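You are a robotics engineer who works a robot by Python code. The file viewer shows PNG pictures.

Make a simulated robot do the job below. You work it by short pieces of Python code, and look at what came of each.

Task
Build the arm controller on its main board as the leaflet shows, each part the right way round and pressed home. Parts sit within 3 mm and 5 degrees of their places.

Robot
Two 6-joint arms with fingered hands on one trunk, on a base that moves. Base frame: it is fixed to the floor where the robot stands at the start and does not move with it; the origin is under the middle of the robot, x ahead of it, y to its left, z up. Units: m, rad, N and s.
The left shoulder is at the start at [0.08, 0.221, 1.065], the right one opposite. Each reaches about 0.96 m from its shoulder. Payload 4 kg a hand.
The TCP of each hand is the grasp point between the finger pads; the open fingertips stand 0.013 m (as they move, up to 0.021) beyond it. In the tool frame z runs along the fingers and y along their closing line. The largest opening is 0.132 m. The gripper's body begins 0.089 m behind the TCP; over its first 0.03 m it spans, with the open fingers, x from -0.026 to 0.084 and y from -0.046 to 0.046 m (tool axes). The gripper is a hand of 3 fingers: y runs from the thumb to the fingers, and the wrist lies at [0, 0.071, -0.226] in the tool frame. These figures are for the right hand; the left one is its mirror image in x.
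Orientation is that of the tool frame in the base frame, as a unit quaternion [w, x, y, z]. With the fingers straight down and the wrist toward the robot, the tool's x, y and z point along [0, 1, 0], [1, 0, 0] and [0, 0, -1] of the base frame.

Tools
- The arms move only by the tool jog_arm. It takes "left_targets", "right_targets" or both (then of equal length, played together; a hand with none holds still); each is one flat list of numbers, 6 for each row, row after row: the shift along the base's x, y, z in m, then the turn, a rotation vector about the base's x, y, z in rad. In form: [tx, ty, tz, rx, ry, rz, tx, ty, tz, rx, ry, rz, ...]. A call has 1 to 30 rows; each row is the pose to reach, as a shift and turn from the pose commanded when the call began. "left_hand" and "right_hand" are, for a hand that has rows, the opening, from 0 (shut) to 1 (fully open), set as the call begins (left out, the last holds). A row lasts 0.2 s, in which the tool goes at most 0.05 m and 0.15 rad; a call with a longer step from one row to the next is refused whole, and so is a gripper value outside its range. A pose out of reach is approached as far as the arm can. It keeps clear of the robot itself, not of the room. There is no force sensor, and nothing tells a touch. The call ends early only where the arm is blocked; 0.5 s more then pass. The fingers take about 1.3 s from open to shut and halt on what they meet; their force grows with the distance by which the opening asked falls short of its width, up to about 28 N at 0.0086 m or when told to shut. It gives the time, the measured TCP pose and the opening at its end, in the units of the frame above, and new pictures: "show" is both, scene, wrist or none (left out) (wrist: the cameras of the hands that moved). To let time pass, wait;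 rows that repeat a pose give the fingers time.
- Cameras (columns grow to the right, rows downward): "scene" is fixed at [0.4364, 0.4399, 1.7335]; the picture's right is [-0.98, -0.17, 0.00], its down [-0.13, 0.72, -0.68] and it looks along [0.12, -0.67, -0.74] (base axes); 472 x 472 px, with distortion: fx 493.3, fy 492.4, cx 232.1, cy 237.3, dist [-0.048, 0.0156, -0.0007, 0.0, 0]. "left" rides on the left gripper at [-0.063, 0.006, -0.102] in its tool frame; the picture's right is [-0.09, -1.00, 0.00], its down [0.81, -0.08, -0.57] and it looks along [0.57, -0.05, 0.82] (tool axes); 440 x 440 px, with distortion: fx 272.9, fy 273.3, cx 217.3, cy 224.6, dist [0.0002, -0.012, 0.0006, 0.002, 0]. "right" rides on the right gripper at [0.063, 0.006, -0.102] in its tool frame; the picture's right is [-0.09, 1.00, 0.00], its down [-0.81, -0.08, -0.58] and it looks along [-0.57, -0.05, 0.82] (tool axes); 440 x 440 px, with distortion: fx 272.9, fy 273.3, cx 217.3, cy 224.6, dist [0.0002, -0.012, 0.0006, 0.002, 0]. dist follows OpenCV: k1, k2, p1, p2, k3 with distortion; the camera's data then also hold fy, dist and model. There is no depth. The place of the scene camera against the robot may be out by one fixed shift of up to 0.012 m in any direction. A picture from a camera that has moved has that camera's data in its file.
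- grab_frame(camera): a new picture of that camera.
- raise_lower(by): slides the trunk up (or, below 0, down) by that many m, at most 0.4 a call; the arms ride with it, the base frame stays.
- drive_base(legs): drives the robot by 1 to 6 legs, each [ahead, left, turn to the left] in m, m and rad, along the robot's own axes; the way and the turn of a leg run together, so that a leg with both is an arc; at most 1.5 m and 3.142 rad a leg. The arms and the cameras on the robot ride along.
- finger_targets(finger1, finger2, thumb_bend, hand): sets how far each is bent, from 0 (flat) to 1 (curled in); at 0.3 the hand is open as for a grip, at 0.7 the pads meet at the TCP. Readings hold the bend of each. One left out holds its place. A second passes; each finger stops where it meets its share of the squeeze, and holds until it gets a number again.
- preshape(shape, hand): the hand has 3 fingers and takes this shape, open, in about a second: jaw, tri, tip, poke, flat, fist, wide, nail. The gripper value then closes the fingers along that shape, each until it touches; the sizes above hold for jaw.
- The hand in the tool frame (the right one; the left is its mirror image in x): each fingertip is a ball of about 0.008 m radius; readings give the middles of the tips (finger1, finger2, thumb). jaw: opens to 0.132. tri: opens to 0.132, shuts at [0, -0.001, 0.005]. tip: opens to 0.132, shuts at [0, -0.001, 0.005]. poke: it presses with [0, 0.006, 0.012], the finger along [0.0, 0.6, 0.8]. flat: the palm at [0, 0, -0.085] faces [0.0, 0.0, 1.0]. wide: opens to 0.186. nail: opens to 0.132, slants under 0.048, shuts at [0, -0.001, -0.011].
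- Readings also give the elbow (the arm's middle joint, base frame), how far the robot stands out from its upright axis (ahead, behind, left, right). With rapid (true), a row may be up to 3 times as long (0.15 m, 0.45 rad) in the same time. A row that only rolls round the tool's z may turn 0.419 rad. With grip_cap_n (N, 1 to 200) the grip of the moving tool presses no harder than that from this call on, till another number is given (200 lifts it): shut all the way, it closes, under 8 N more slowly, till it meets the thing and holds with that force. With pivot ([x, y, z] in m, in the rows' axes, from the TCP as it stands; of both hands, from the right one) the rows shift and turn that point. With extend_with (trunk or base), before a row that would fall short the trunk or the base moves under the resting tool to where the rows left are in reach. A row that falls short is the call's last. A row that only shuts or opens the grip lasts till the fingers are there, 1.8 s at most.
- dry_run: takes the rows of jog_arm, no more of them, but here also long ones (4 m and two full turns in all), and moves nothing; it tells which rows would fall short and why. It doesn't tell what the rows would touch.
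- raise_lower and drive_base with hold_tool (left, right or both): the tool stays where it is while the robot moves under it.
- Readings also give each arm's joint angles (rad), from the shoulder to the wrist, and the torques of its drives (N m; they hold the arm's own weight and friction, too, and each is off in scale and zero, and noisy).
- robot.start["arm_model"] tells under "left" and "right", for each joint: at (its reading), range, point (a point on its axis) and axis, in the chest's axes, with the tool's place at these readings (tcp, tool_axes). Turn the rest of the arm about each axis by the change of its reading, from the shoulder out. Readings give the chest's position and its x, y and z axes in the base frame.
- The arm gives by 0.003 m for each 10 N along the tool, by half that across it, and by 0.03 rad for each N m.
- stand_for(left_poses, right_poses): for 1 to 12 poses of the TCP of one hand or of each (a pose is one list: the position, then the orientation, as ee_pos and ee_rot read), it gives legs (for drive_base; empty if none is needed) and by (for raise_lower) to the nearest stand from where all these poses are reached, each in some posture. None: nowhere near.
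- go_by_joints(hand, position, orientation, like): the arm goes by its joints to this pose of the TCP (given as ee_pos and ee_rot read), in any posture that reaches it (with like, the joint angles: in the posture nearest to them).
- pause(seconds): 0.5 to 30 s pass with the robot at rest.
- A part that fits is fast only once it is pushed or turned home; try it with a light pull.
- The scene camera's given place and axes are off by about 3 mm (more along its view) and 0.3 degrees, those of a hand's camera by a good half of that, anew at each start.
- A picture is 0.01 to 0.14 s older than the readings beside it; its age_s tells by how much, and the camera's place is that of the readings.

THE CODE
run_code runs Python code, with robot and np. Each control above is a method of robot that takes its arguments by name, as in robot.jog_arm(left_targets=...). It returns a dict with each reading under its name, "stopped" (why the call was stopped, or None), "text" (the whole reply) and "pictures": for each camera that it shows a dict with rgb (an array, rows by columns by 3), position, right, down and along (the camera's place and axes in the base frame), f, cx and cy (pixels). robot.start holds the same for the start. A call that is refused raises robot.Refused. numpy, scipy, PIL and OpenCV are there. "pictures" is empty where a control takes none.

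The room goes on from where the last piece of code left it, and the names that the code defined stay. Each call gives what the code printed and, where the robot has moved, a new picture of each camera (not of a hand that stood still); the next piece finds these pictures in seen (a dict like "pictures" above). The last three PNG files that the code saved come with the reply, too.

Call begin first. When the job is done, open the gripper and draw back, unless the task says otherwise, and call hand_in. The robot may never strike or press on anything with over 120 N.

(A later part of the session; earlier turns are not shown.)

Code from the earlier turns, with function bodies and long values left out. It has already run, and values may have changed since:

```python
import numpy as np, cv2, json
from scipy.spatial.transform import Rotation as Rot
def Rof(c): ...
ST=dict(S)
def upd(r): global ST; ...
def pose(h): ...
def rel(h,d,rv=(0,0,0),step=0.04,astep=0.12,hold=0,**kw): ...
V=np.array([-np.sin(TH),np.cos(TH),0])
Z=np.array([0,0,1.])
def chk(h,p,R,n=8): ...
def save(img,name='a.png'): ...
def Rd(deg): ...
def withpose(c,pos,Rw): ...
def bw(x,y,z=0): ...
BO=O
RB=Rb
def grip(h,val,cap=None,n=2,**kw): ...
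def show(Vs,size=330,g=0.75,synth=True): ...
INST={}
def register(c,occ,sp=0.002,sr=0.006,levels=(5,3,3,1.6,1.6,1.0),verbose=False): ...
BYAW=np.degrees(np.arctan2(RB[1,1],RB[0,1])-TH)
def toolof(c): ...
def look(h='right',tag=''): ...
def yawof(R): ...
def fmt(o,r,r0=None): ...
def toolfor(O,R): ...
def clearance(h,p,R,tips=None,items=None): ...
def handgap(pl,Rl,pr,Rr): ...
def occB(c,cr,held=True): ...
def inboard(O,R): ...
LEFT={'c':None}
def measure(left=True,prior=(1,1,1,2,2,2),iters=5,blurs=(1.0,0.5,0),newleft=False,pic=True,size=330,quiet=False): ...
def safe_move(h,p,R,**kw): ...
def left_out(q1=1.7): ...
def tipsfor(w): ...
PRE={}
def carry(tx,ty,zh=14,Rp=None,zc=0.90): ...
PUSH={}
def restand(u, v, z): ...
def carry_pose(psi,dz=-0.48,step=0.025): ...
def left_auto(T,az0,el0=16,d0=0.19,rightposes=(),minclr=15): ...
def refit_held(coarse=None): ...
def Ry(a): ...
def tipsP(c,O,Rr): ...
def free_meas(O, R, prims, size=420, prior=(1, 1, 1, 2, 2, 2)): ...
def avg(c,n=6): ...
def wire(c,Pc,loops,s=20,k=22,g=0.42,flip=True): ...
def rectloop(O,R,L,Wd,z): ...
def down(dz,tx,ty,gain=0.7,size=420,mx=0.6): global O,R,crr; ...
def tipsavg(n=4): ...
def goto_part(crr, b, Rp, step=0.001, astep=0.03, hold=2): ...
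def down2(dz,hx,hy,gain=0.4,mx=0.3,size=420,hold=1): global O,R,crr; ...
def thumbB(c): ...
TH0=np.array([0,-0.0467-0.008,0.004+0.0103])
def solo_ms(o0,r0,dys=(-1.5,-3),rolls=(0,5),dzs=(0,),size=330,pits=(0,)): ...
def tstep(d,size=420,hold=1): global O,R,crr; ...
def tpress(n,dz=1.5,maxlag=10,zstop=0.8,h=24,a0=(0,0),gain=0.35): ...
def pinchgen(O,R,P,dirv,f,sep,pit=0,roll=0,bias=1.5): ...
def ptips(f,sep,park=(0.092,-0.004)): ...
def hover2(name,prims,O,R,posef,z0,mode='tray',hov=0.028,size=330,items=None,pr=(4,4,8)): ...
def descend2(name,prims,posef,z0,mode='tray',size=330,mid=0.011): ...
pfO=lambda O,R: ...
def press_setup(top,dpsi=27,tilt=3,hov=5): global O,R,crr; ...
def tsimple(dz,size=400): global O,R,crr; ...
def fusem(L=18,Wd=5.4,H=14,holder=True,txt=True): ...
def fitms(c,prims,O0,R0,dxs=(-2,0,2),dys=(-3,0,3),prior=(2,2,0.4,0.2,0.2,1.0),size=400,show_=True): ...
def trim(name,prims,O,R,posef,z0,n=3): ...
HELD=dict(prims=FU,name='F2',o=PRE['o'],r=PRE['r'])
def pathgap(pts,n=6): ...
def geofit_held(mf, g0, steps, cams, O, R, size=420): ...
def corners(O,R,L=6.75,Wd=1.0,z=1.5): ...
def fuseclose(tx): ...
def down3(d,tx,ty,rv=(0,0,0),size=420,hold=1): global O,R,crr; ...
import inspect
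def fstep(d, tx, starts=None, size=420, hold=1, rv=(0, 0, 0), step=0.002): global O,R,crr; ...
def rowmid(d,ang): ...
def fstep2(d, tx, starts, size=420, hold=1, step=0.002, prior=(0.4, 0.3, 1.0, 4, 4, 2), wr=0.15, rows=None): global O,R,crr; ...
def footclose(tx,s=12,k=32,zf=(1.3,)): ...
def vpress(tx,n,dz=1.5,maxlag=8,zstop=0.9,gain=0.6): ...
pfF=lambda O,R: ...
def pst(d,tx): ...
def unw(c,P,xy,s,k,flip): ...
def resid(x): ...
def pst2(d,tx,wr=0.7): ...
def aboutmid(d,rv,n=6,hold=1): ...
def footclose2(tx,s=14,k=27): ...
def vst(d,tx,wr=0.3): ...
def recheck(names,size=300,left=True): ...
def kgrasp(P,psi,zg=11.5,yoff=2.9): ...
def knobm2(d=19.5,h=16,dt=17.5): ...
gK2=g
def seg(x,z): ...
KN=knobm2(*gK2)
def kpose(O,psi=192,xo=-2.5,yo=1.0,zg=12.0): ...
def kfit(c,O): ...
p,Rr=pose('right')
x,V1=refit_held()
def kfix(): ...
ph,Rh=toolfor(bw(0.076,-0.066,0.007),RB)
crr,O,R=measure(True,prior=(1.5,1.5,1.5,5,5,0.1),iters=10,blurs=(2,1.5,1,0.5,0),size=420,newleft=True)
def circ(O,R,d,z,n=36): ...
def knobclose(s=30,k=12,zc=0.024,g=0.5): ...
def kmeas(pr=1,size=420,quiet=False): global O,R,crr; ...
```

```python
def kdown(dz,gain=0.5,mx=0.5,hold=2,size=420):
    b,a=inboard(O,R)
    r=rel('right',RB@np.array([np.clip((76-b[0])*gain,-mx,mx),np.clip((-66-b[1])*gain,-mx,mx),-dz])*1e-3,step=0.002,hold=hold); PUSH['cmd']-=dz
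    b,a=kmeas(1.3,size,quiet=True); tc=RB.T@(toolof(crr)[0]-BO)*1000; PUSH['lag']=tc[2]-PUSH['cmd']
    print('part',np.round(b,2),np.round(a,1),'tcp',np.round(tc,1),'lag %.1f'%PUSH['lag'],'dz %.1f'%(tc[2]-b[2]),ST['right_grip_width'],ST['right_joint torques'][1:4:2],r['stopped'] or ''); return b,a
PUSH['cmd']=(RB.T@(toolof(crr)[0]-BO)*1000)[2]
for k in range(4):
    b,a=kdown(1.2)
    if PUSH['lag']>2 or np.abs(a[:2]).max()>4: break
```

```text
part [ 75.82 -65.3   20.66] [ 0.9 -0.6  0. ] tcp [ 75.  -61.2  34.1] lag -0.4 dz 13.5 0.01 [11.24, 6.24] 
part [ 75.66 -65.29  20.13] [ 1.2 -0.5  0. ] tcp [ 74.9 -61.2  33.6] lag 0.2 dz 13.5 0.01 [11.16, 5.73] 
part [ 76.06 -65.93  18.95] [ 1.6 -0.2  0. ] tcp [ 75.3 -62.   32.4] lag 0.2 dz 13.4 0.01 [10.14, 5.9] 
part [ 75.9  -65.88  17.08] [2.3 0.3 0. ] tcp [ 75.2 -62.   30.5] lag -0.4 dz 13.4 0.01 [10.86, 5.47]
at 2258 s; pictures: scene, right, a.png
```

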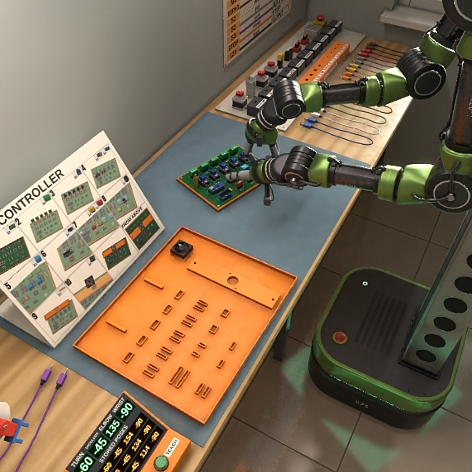

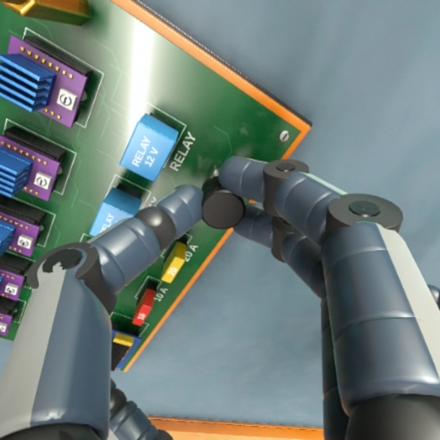

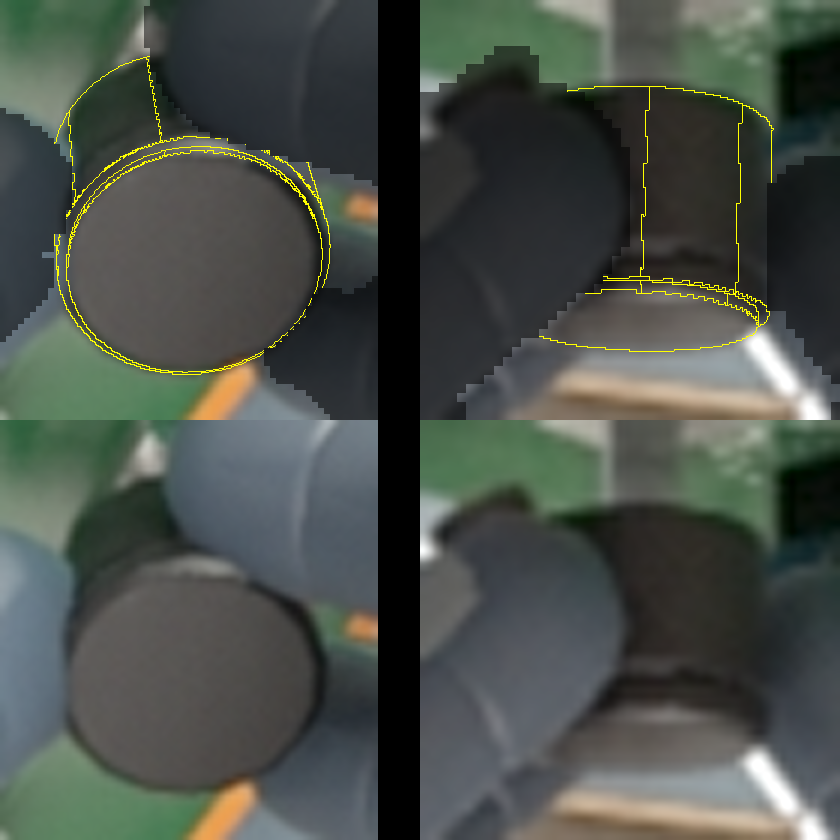

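```python
for k in range(7):
    b,a=kdown(1.6,gain=0.4,mx=0.3,hold=1)
    if PUSH['lag']>3.5 or np.abs(a[:2]).max()>5: break
```

```text
part [ 75.93 -65.97  16.08] [1.9 0.2 0. ] tcp [ 75.2 -62.   29.5] lag 0.1 dz 13.4 0.01 [11.1, 5.56] 
part [ 76.   -65.99  14.4 ] [ 1.8 -0.2  0. ] tcp [ 75.2 -62.1  27.7] lag -0.0 dz 13.3 0.01 [10.8, 5.5] 
part [ 76.04 -65.98  12.92] [ 1.9 -0.8  0. ] tcp [ 75.1 -62.1  26.2] lag 0.1 dz 13.3 0.01 [11.28, 5.72] 
part [ 75.9  -65.89  11.52] [ 2.3 -0.6  0. ] tcp [ 75.  -62.1  24.9] lag 0.4 dz 13.4 0.01 [11.09, 5.6] 
part [ 75.89 -65.88   9.48] [2.4 0.  0. ] tcp [ 75.  -62.2  22.7] lag -0.2 dz 13.2 0.01 [11.27, 6.05] 
part [ 75.91 -66.01   8.89] [2.1 0.6 0. ] tcp [ 75.2 -62.3  22.1] lag 0.8 dz 13.2 0.0095 [10.67, 5.24] 
part [ 75.99 -65.69   8.71] [2.3 0.4 0. ] tcp [ 75.  -62.   21.6] lag 1.8 dz 12.9 0.0095 [9.95, 4.55]
at 2262 s; pictures: scene, right, a.png
```

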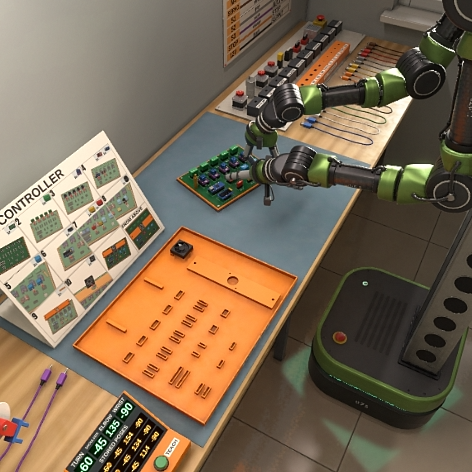

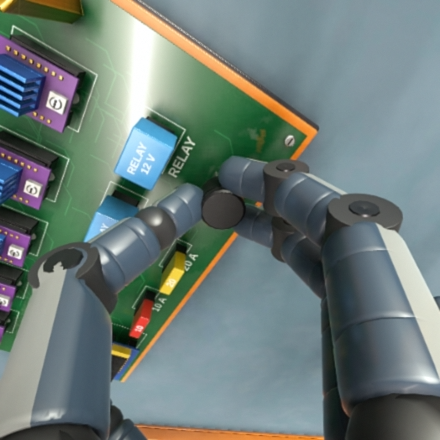

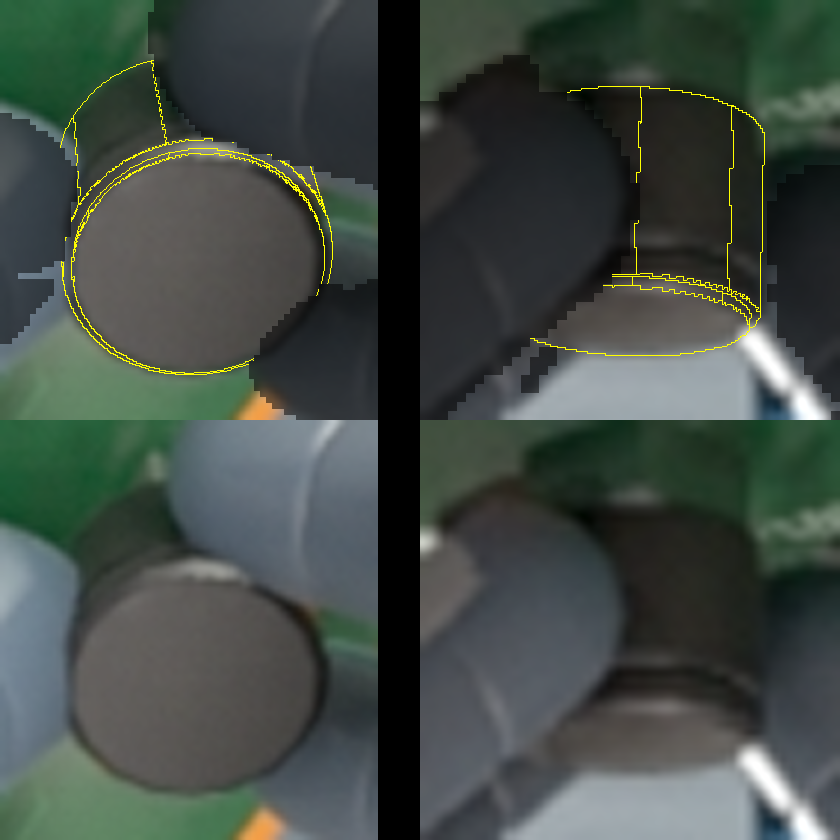

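```python
for k in range(3):
    b,a=kdown(1.6,gain=0.3,mx=0.2,hold=1)
    if PUSH['lag']>6 or np.abs(a[:2]).max()>5: break
knobclose(s=24,k=15,zc=0.012)
```

```text
part [ 75.83 -65.55   8.69] [2.5 1.1 0. ] tcp [ 75.  -62.   21.3] lag 3.1 dz 12.6 0.0099 [8.44, 3.95] 
part [ 75.88 -65.5    8.73] [2.5 1.  0. ] tcp [ 75.  -61.9  21. ] lag 4.4 dz 12.2 0.01 [8.24, 3.37] 
part [ 75.98 -65.57   8.73] [2.1 0.6 0. ] tcp [ 74.8 -61.7  20.4] lag 5.4 dz 11.6 0.0101 [7.93, 2.74]
at 2263 s; pictures: scene, a.png, b.png
```

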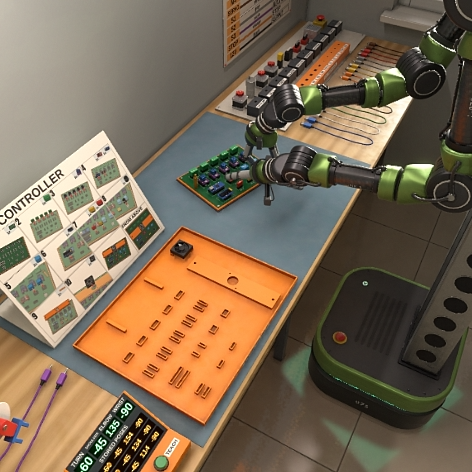

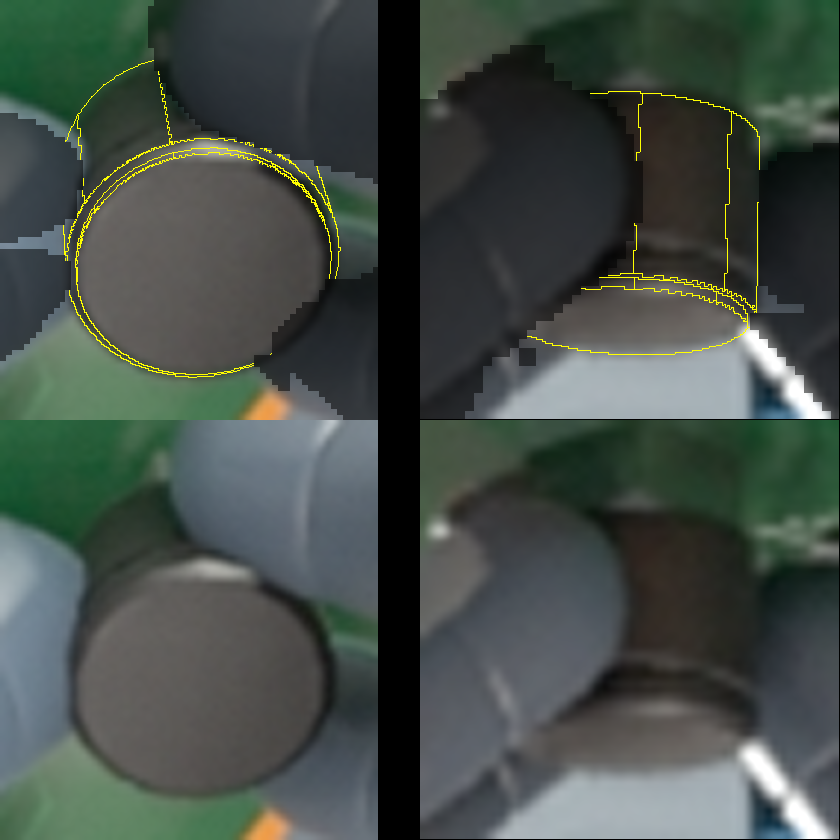

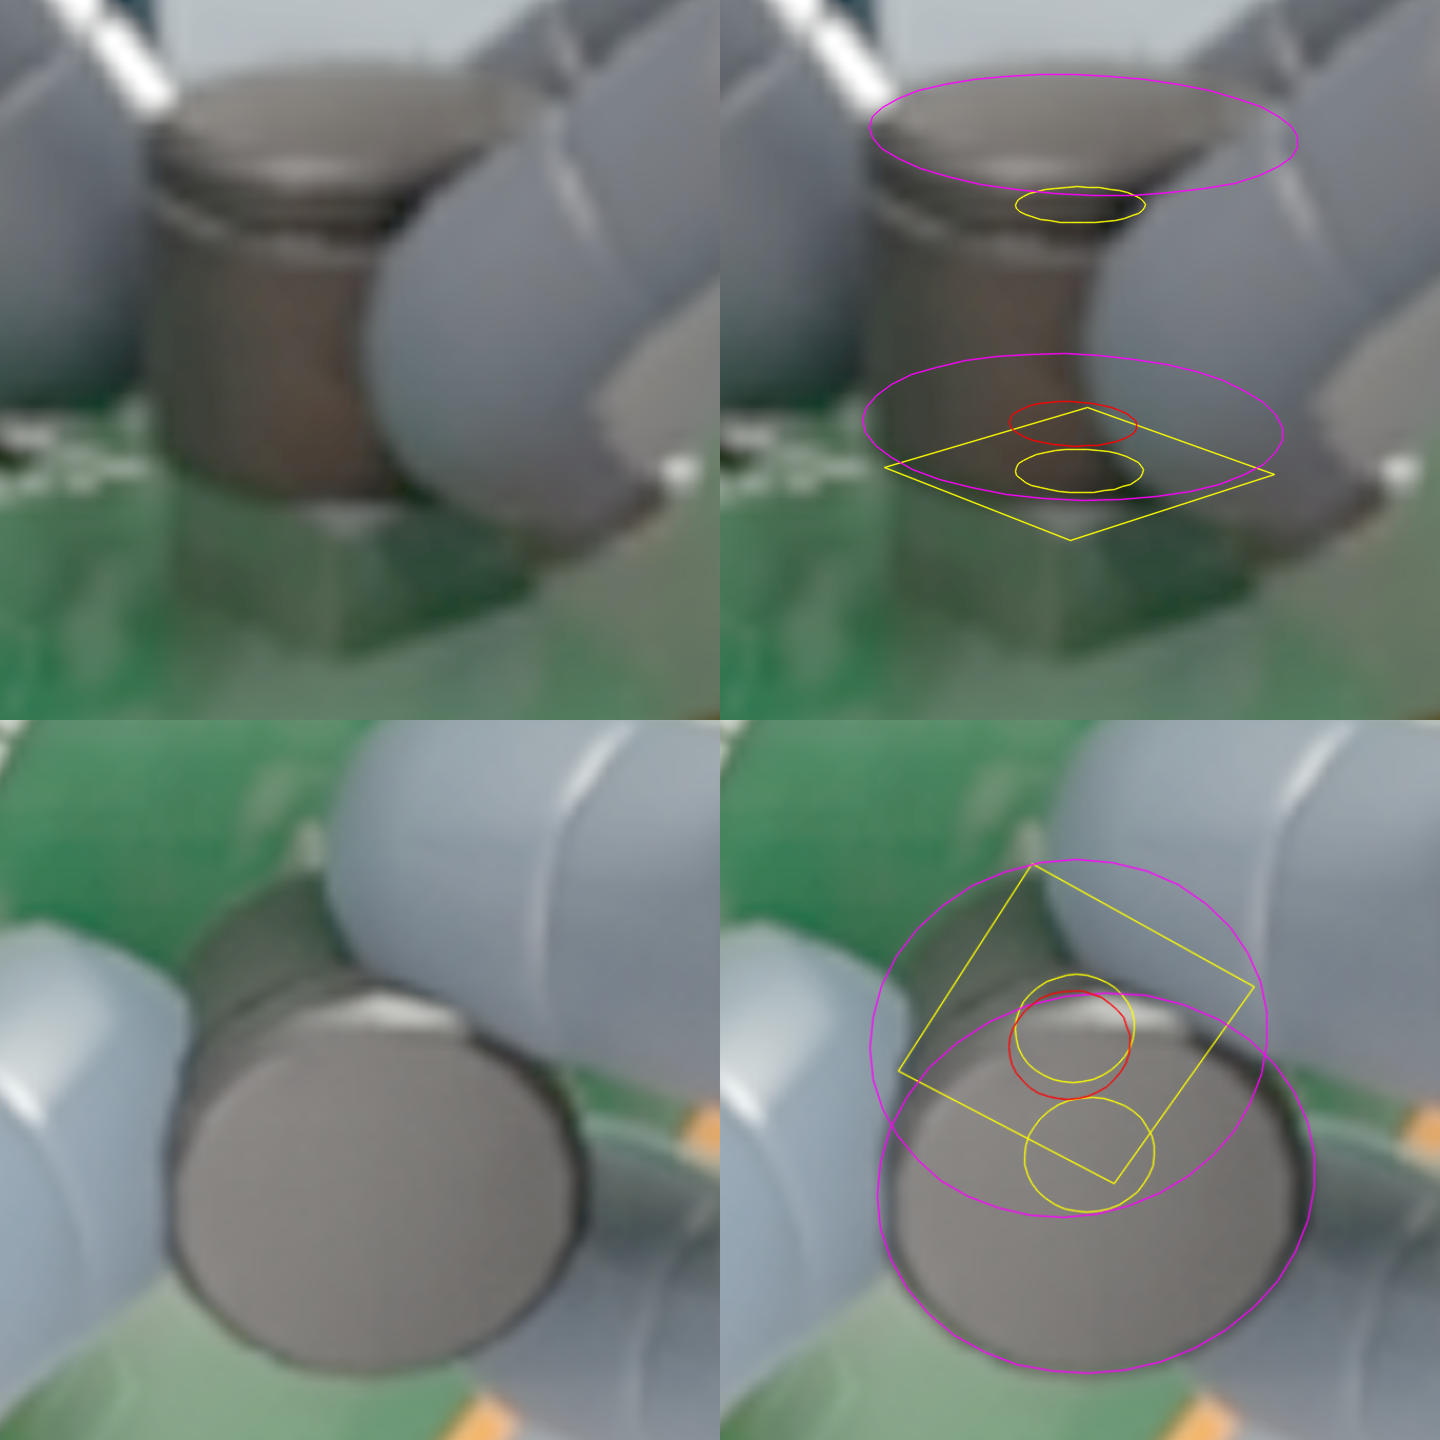

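```python
r=rel('right',[0,0,0.005],step=0.002,hold=1)
r=grip('right',0.024/0.132,n=6); print(r['right_fingertips'])
r=rel('right',[0,0,0.024],step=0.005,hold=0)
crr,O,R=free_meas(O,R,KN,prior=(1,1,1,2,2,0.1)); print(inboard(O,R))
```

```text
[[0.012, 0.0201, 0.005], [-0.0119, 0.0197, 0.0058], [0.0001, -0.0206, 0.0046]]
part [ 76.1  -65.79   8.78] [ 1.31 -0.23  0.04] tcp [ 75.52 -62.82  42.88] slip [-0.2  0.   0.  -0.2  1.1 -0. ] ncc [0.87 0.77] w 0.0226
 corners [[82.8, -64.8, 10.3], [82.8, -66.8, 10.3], [69.3, -64.8, 10.3], [69.3, -66.8, 10.2]]
 tipsB [[78.13, -85.81, 37.6], [63.54, -46.36, 37.31]]  tipsP [[2.14, -19.36, 29.26], [-12.43, 20.08, 28.12]] 6.27
(array([ 76.096 , -65.7869,   8.7801]), array([ 1.3108, -0.2272,  0.0381]))
at 2268 s; pictures: scene, right, a.png
```

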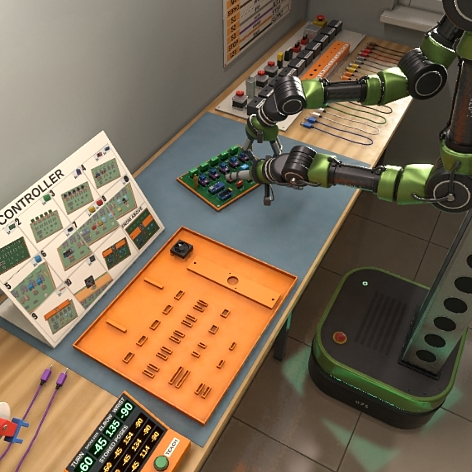

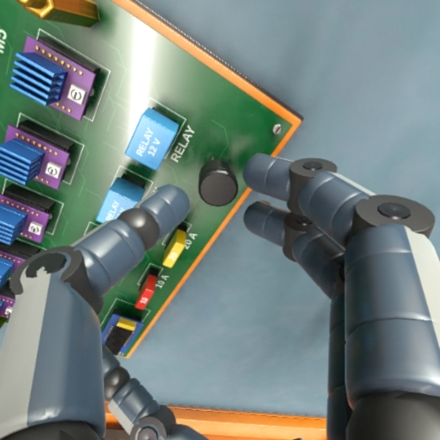

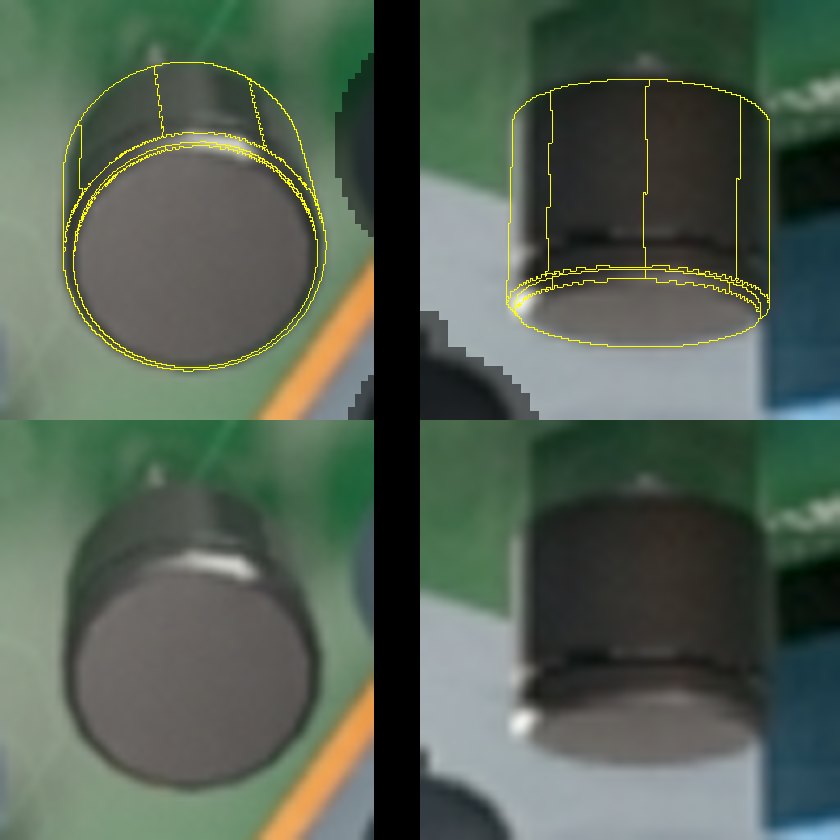

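```python
top=O+R@np.array([0,0,gK2[1]*1e-3])
Rt=Rd(BYAW+180+37)@Rot.from_rotvec([np.radians(3),0,0]).as_matrix(); pt=top-Rt@TH0
print(clearance('right',pt-Z*0.002,Rt,tips=tipsfor(0.075)),chk('right',pt,Rt)[0])
tb=press_setup(top,dpsi=37)
```

```text
(2.9, 'fix:sh', 14) 0.25
press pose 0.25 25.5 (-1.4, 'fix:sh', 10)
part [ 76.25 -66.07   8.73] [ 0.12 -2.92 -2.44] tcp [ 109.39 -110.09   40.31] slip [-0.3  0.1 -0.  -1.4  2.6 -2.5] ncc [0.88 0.77] w 0.0748
 corners [[83.0, -65.4, 10.6], [82.9, -67.4, 10.6], [69.5, -64.8, 9.9], [69.4, -66.8, 9.9]]
 tipsB [[126.93, -152.79, 31.57], [79.83, -71.85, 39.0]]  tipsP [[55.42, -84.42, 20.32], [5.36, -5.53, 30.05]] 5.87
nail [ 75.9 -66.   28.8]
at 2273 s; pictures: scene, right, a.png
```

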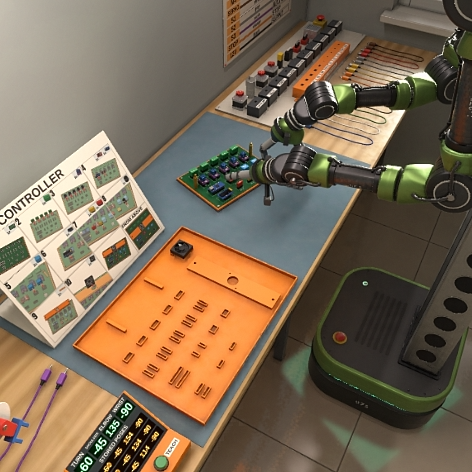

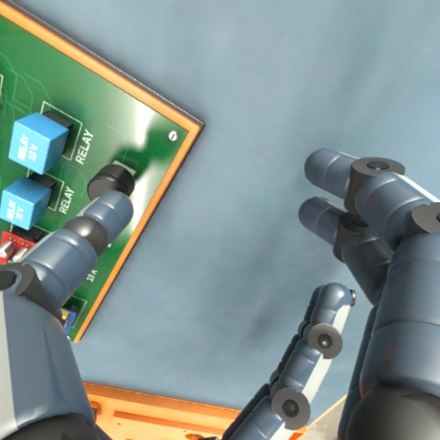

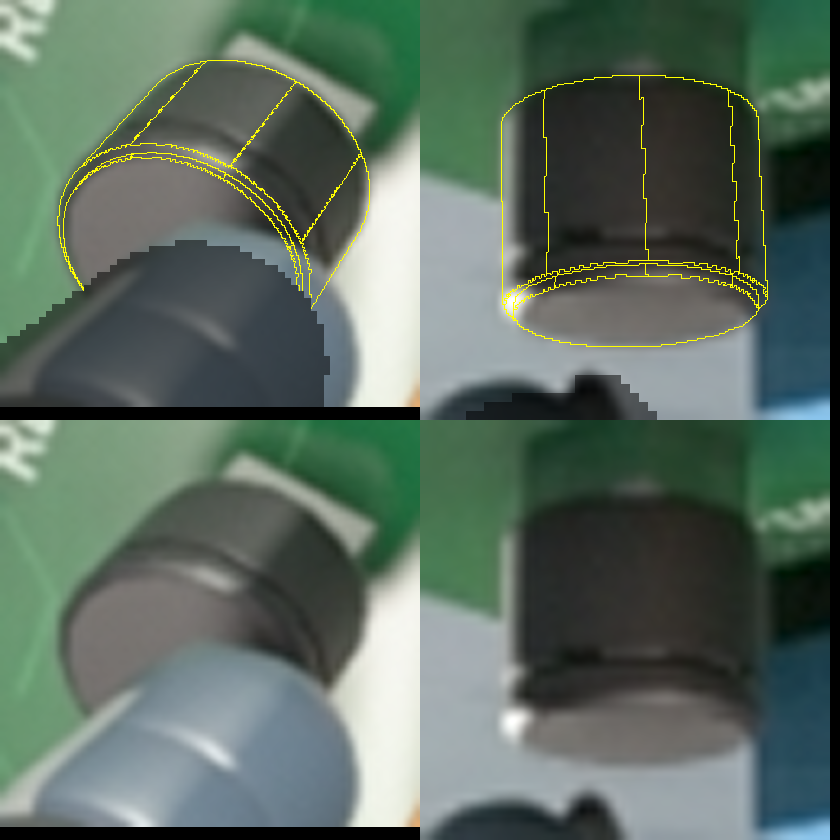

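```python
rel('right',RB@np.array([-2.0,2.2,0])*1e-3,step=0.003,hold=1)
b,a,tb=tsimple(5.5)
for k in range(5):
    b,a,tb=tsimple(2.3)
    if PUSH['lag']>10.5 or np.abs(a[:2]).max()>7: break
```

```text
part [ 76.01 -66.05   8.24] [ 0.  -3.3 -5.3] nail [ 74.  -63.8  24.1] lag 0.7 [7.58, 5.83] 
part [ 75.89 -66.01   8.  ] [ 0.  -3.4 -6.9] nail [ 73.5 -63.2  23.9] lag 2.8 [5.74, 4.1] 
part [ 75.84 -66.04   7.95] [-0.3 -2.9 -7.7] nail [ 73.5 -63.3  24. ] lag 5.2 [5.05, 3.39] 
part [ 75.58 -65.99   7.8 ] [ 0.  -1.3 -8.3] nail [ 73.2 -62.9  23.7] lag 7.3 [4.19, 1.97] 
part [ 75.43 -65.93   7.76] [ 0.1  0.  -7.8] nail [ 72.9 -62.5  24. ] lag 9.8 [2.87, 1.05] 
part [ 75.29 -65.97   7.58] [-0.2 -0.3 -7.4] nail [ 73.2 -62.8  23.6] lag 11.7 [3.02, 0.7]
at 2278 s; pictures: scene, right, a.png
```

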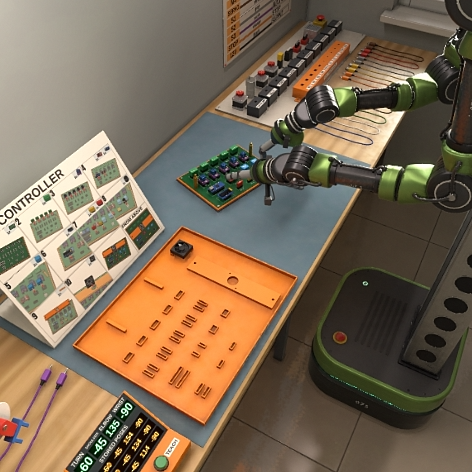

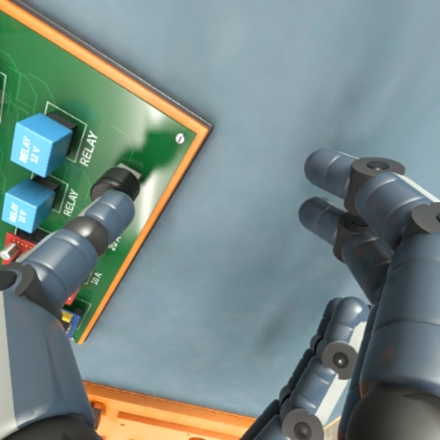

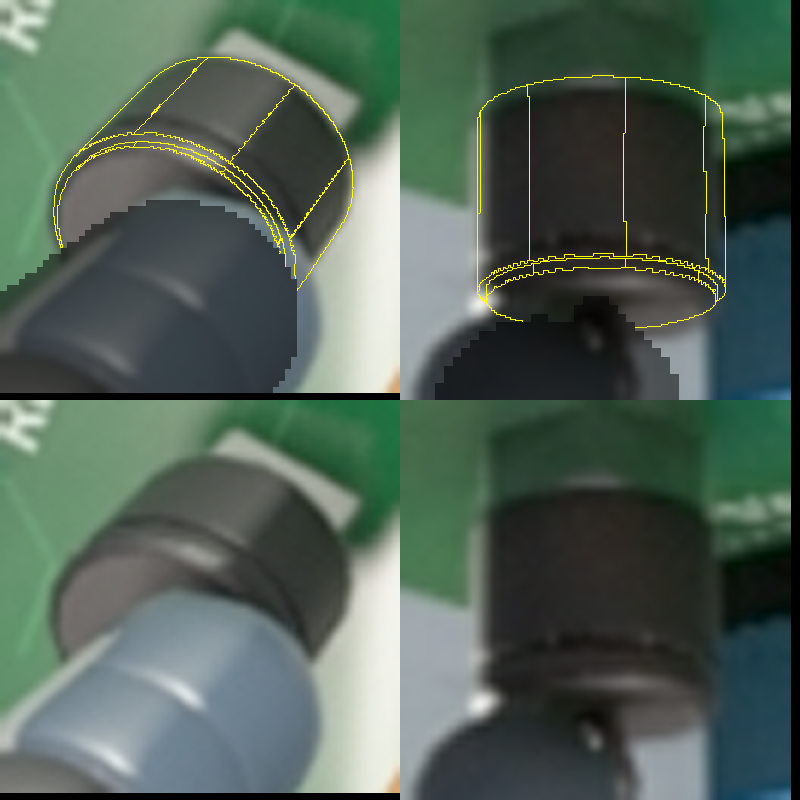

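```python
rel('right',[0,0,0.012],step=0.003,hold=0); rel('right',[0,0,0.022],step=0.006,hold=0)
p,Rr=pose('right'); pn=bw(0.076,-0.066,0.050); print(handgap(*pose('left'),pn,Rr)); safe_move('right',pn,Rr,step=0.01,hold=1)
O,R=bw(0.076,-0.066,0.0087),RB.copy()
crr,O,R=free_meas(O,R,KN,prior=(1,1,1,2,2,0.1)); b,a=inboard(O,R)
INST['knob']=(KN,np.array([0.076,-0.066,b[2]*1e-3]),np.eye(3)); HELD={}
```

```text
51.2
part [ 75.96 -66.01   8.93] [0.37 0.46 0.  ] tcp [ 74.   -66.18  49.89] slip [ 0.   0.   0.2  0.1 -0.6  0. ] ncc [0.85 0.49] w 0.0765
 corners [[82.7, -65.0, 10.4], [82.7, -67.0, 10.4], [69.2, -65.0, 10.5], [69.2, -67.0, 10.5]]
 tipsB [[91.54, -108.9, 41.21], [45.44, -28.39, 47.65]]  tipsP [[15.31, -42.68, 32.68], [-30.83, 37.87, 38.23]] 5.73
at 2282 s; pictures: scene, right, a.png
```

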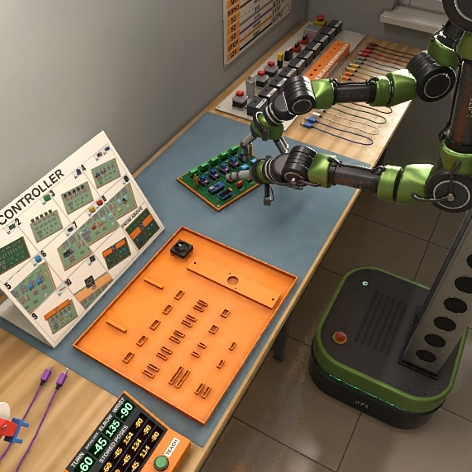

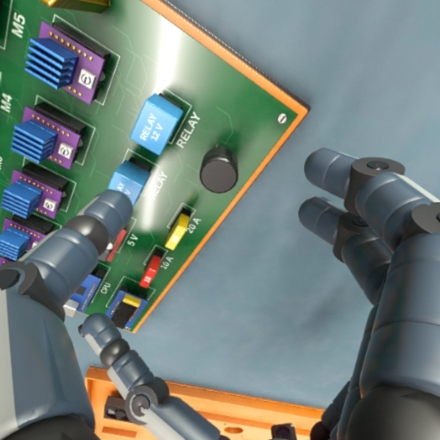

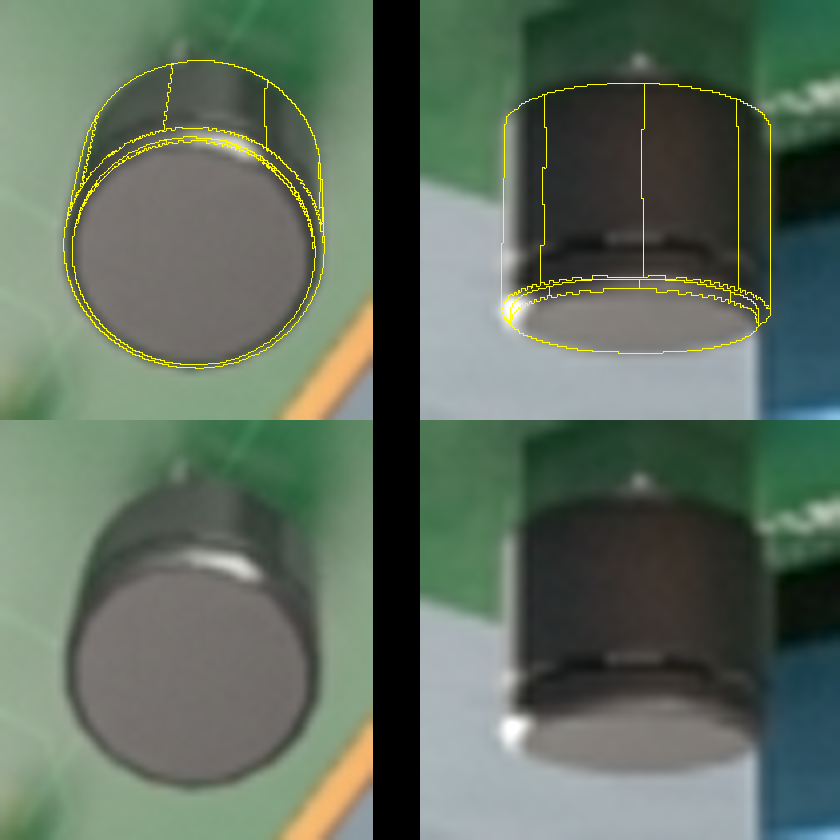

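```python
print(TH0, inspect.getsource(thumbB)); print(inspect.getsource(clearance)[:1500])
Rs=Rd(203); ps=bw(0.080,-0.066,0.062); print(chk('right',ps,Rs)[0],handgap(*pose('left'),ps,Rs))
safe_move('right',ps,Rs,step=0.01,hold=1)
HANDV={}
def handview(tag):
    cr=look('right'); crr,_=register(cr,occB(cr,cr),levels=(5,3,3,1.6,1.6)); cl=avg(withpose(look('left'),LEFT['c']['position'],Rof(LEFT['c']).T),4)
    HANDV[tag]=(crr,cl,np.array(ST['right_fingertips'])); print(tag,ST['right_grip_width'],ST['right_fingertips'],ST['right_bend'])
grip('right',0.045/0.132,n=6); handview('jaw45')
upd(robot.preshape(shape='nail',hand='right')); print(ST['right_grip_width'],ST['right_fingertips'])
for w in (0.056,0.048,0.040):
    grip('right',w/0.132,n=7); handview('nail%d'%round(w*1000))
def handpic(tag,s=60,k=6):
    crr,cl,tips=HANDV[tag]; p,Rr=toolof(crr)
    loops=[([p+Rr@(t+r_*np.array([0,np.cos(a_),np.sin(a_)])) for a_ in np.linspace(0,6.283,24,endpoint=False)],(255,255,0)) for t,r_ in zip(tips[1:],(0.008,0.009))]
    loops+=[([p+Rr@np.array([x_,y_,z_]) for y_ in (-0.04,0.04)],(255,0,255)) for x_ in (-0.006,) for z_ in (0.013,0.021)]
    return wire(cl,p,loops,s=s,k=k,g=0.6)[:,2*s*k:]
save(np.vstack([np.hstack([handpic('jaw45'),handpic('nail56')]),np.hstack([handpic('nail48'),handpic('nail40')])]),'b.png')
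```

```text
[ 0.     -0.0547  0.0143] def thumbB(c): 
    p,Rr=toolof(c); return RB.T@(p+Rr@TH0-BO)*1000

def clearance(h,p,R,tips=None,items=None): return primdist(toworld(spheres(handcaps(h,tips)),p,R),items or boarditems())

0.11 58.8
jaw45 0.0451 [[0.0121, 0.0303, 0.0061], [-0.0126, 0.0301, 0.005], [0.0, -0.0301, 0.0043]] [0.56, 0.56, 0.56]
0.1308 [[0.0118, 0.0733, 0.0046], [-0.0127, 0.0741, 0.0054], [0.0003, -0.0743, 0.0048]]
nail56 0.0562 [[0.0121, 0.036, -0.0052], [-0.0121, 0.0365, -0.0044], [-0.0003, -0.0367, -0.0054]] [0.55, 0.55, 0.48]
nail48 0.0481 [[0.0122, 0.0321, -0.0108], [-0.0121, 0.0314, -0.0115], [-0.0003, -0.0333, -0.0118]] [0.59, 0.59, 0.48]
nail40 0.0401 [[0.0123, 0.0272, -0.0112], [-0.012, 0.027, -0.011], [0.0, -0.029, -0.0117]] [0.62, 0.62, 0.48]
at 2293 s; pictures: scene, right, b.png
```

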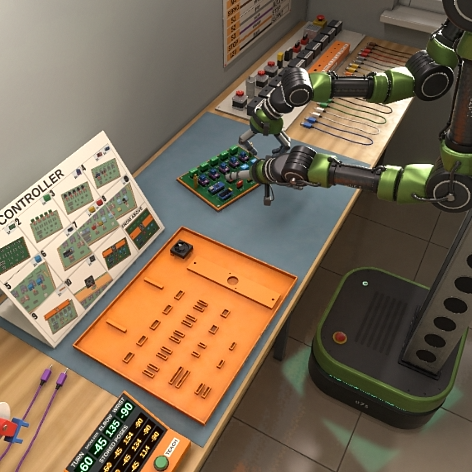

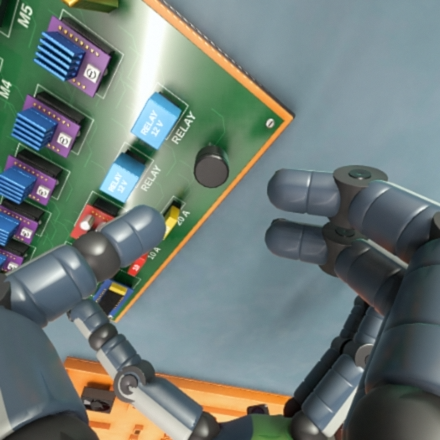

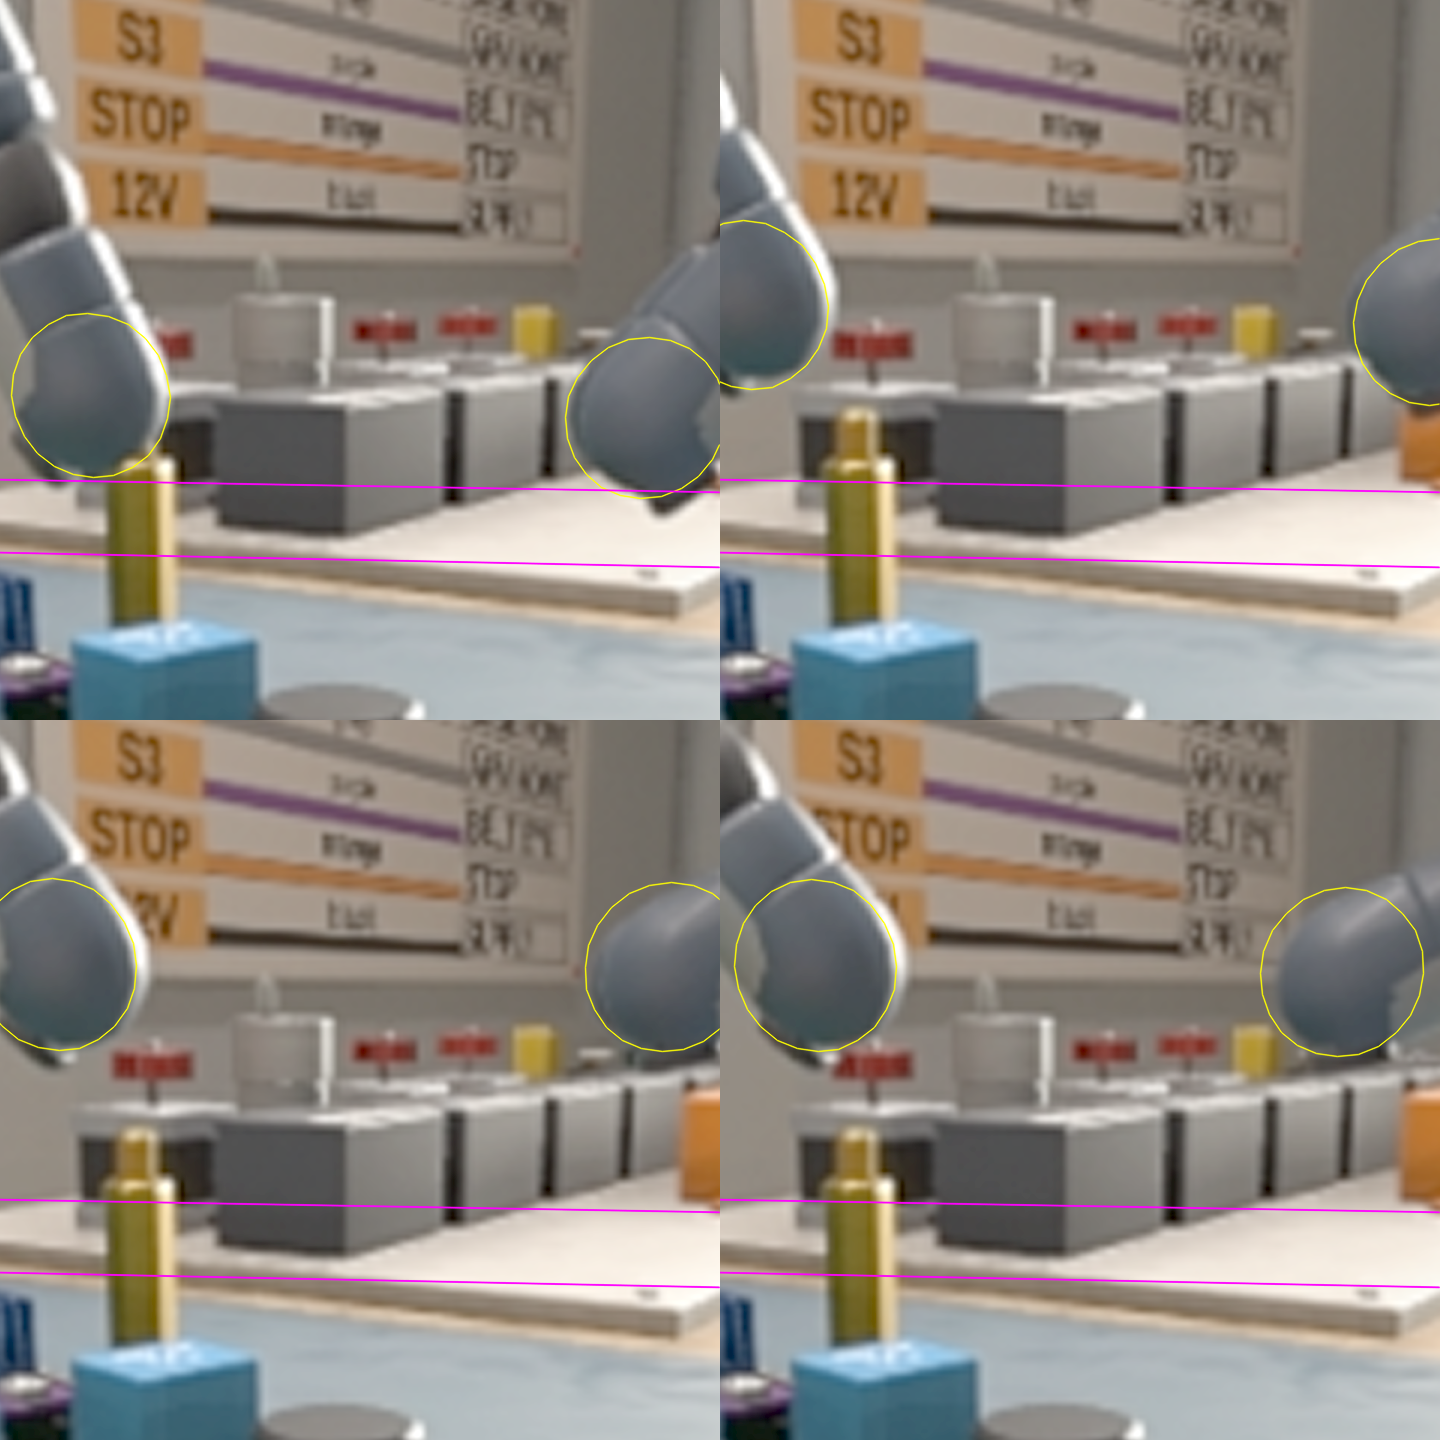

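```python
upd(robot.preshape(shape='jaw',hand='right')); grip('right',0.10/0.132,n=4)
Rs=Rd(175); ps=bw(0.075,0.010,0.085); print(chk('right',ps,Rs)[0],handgap(*pose('left'),ps,Rs),clearance('right',ps,Rs))
p,Rr=pose('right'); safe_move('right',p+Z*0.025,Rr); safe_move('right',ps,Rs,step=0.02,hold=1)
recheck(['D3','D4','D5','R2'],size=190)
import shutil
PV=[]
cr=avg(look('right'),4); crr,_=register(cr,occB(cr,cr),levels=(5,3,3,1.6,1.6)); PV.append(crr)
cl=avg(look('left'),6); clr,_=register(cl,occB(cl,crr),sp=0.003,sr=0.008,levels=(8,5,5,3,3,1.6,1.6)); PV.append(clr)
def postpic(c,sx,s=20,k=9,flip=False,extra=()):
    Sf=bw(sx*0.108,0.018,0); loops=[(circ(Sf,RB,5,50),(255,0,0)),(circ(Sf,RB,5,41.5),(255,0,0)),(circ(Sf,RB,9,41.5),(255,0,255))]+list(extra)
    return wire(c,Sf+Z*0.045,loops,s=s,k=k,g=0.8,flip=flip)
save(np.vstack([np.hstack([postpic(PV[0],1),postpic(PV[0],-1)]),np.hstack([postpic(PV[1],1,flip=True),postpic(PV[1],-1,flip=True)])]),'b.png')
```

```text
0.17 103.4 (45.2, 'R2:bluebody', 3)
D3 was [ 0.   18.    3.47] now [-0.47 17.8   3.31] [-0.3  2.1  0.6]
D4 was [40.   18.    3.49] now [39.97 17.86  3.5 ] [ 0.   0.9 -0.4]
D5 was [80.   18.    3.48] now [80.13 17.82  3.61] [ 0.3  0.1 -0.5]
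R2 was [ 80.   -28.     0.66] now [ 79.81 -27.54   0.79] [1.1 0.  0.3]
at 2298 s; pictures: scene, right, a.png, b.png
```

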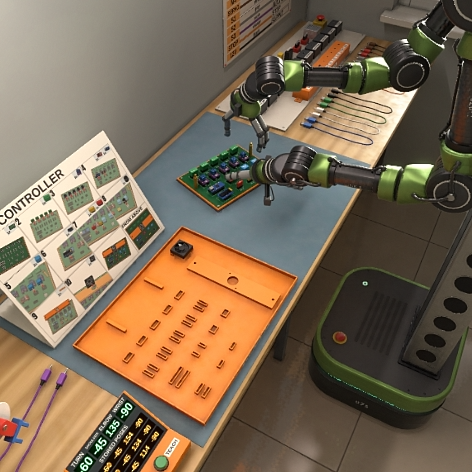

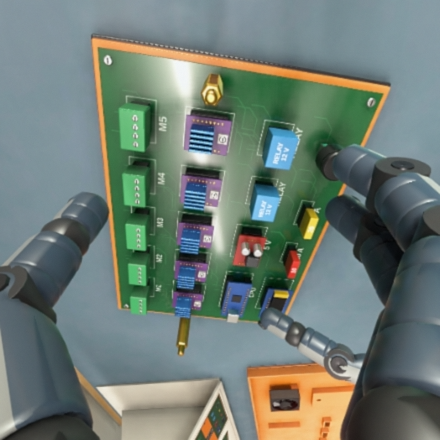

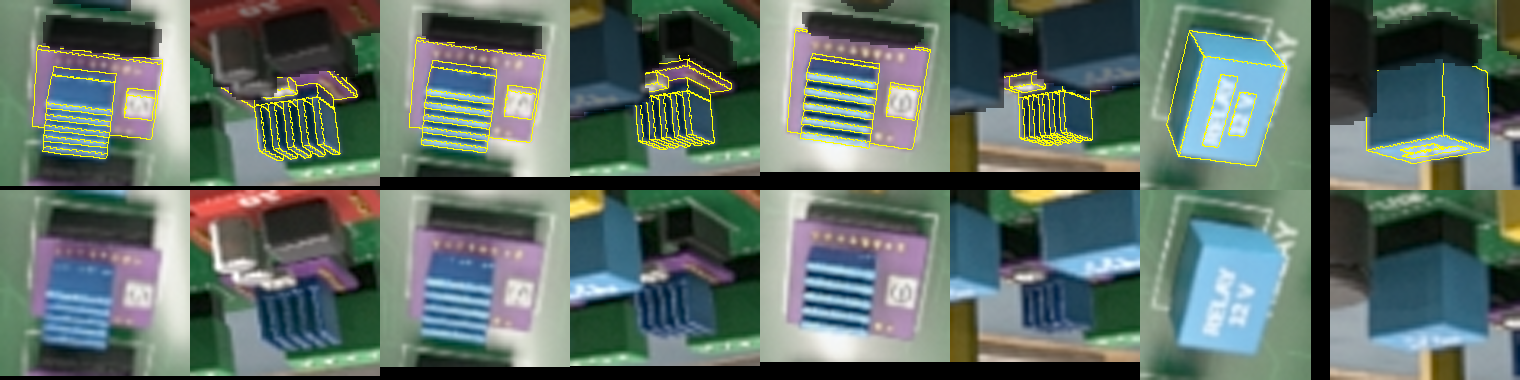

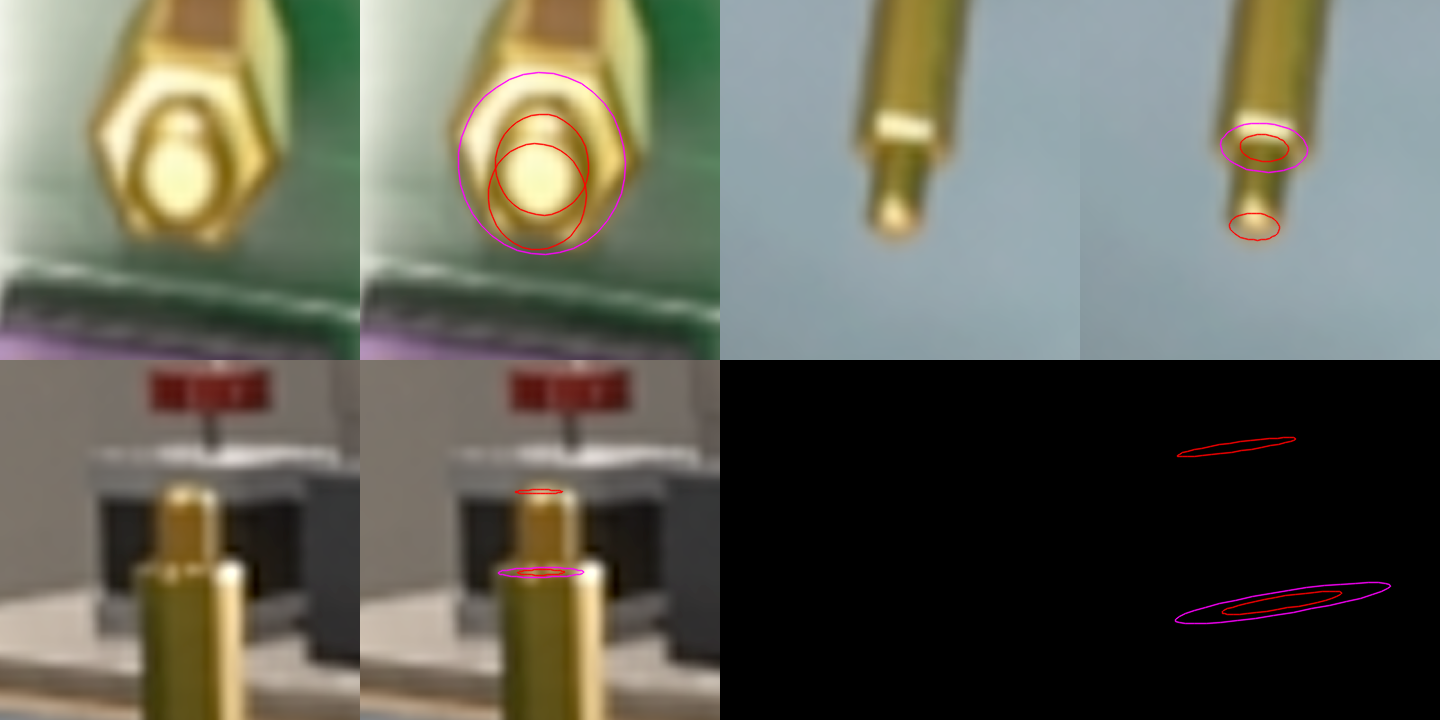

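```python
grip('right',0.08/0.132,n=3)
carry_pose(165,dz=-0.5)
left_out()
PV=[]
def boardshot(x,y,z,psi):
    Rs=Rd(psi); ps=bw(x/1e3,y/1e3,z/1e3); m=chk('right',ps,Rs)[0]
    if m<0.03: print('skip',x,y,psi,m); return None
    assert clearance('right',ps,Rs)[0]>8
    safe_move('right',ps,Rs,step=0.03,hold=1); cr=avg(look('right'),3); crr,n=register(cr,occB(cr,cr),levels=(5,3,3,1.6,1.6)); print(x,y,psi,'ncc',round(n or 0,2)); PV.append(crr); return crr
p,Rr=pose('right'); safe_move('right',bw(0.100,0.018,0.10),Rd(165))
for x,y,psi in ((90,18,161),(100,5,120),(105,18,195),(-100,18,195),(-90,18,161),(-100,10,125)):
    boardshot(x,y,78,psi)
```

```text
90 18 161 ncc 0.82
100 5 120 ncc 0.87
105 18 195 ncc 0.84
skip -100 18 195 -9
skip -90 18 161 -9
skip -100 10 125 -9
at 2317 s; pictures: scene, right, left
```

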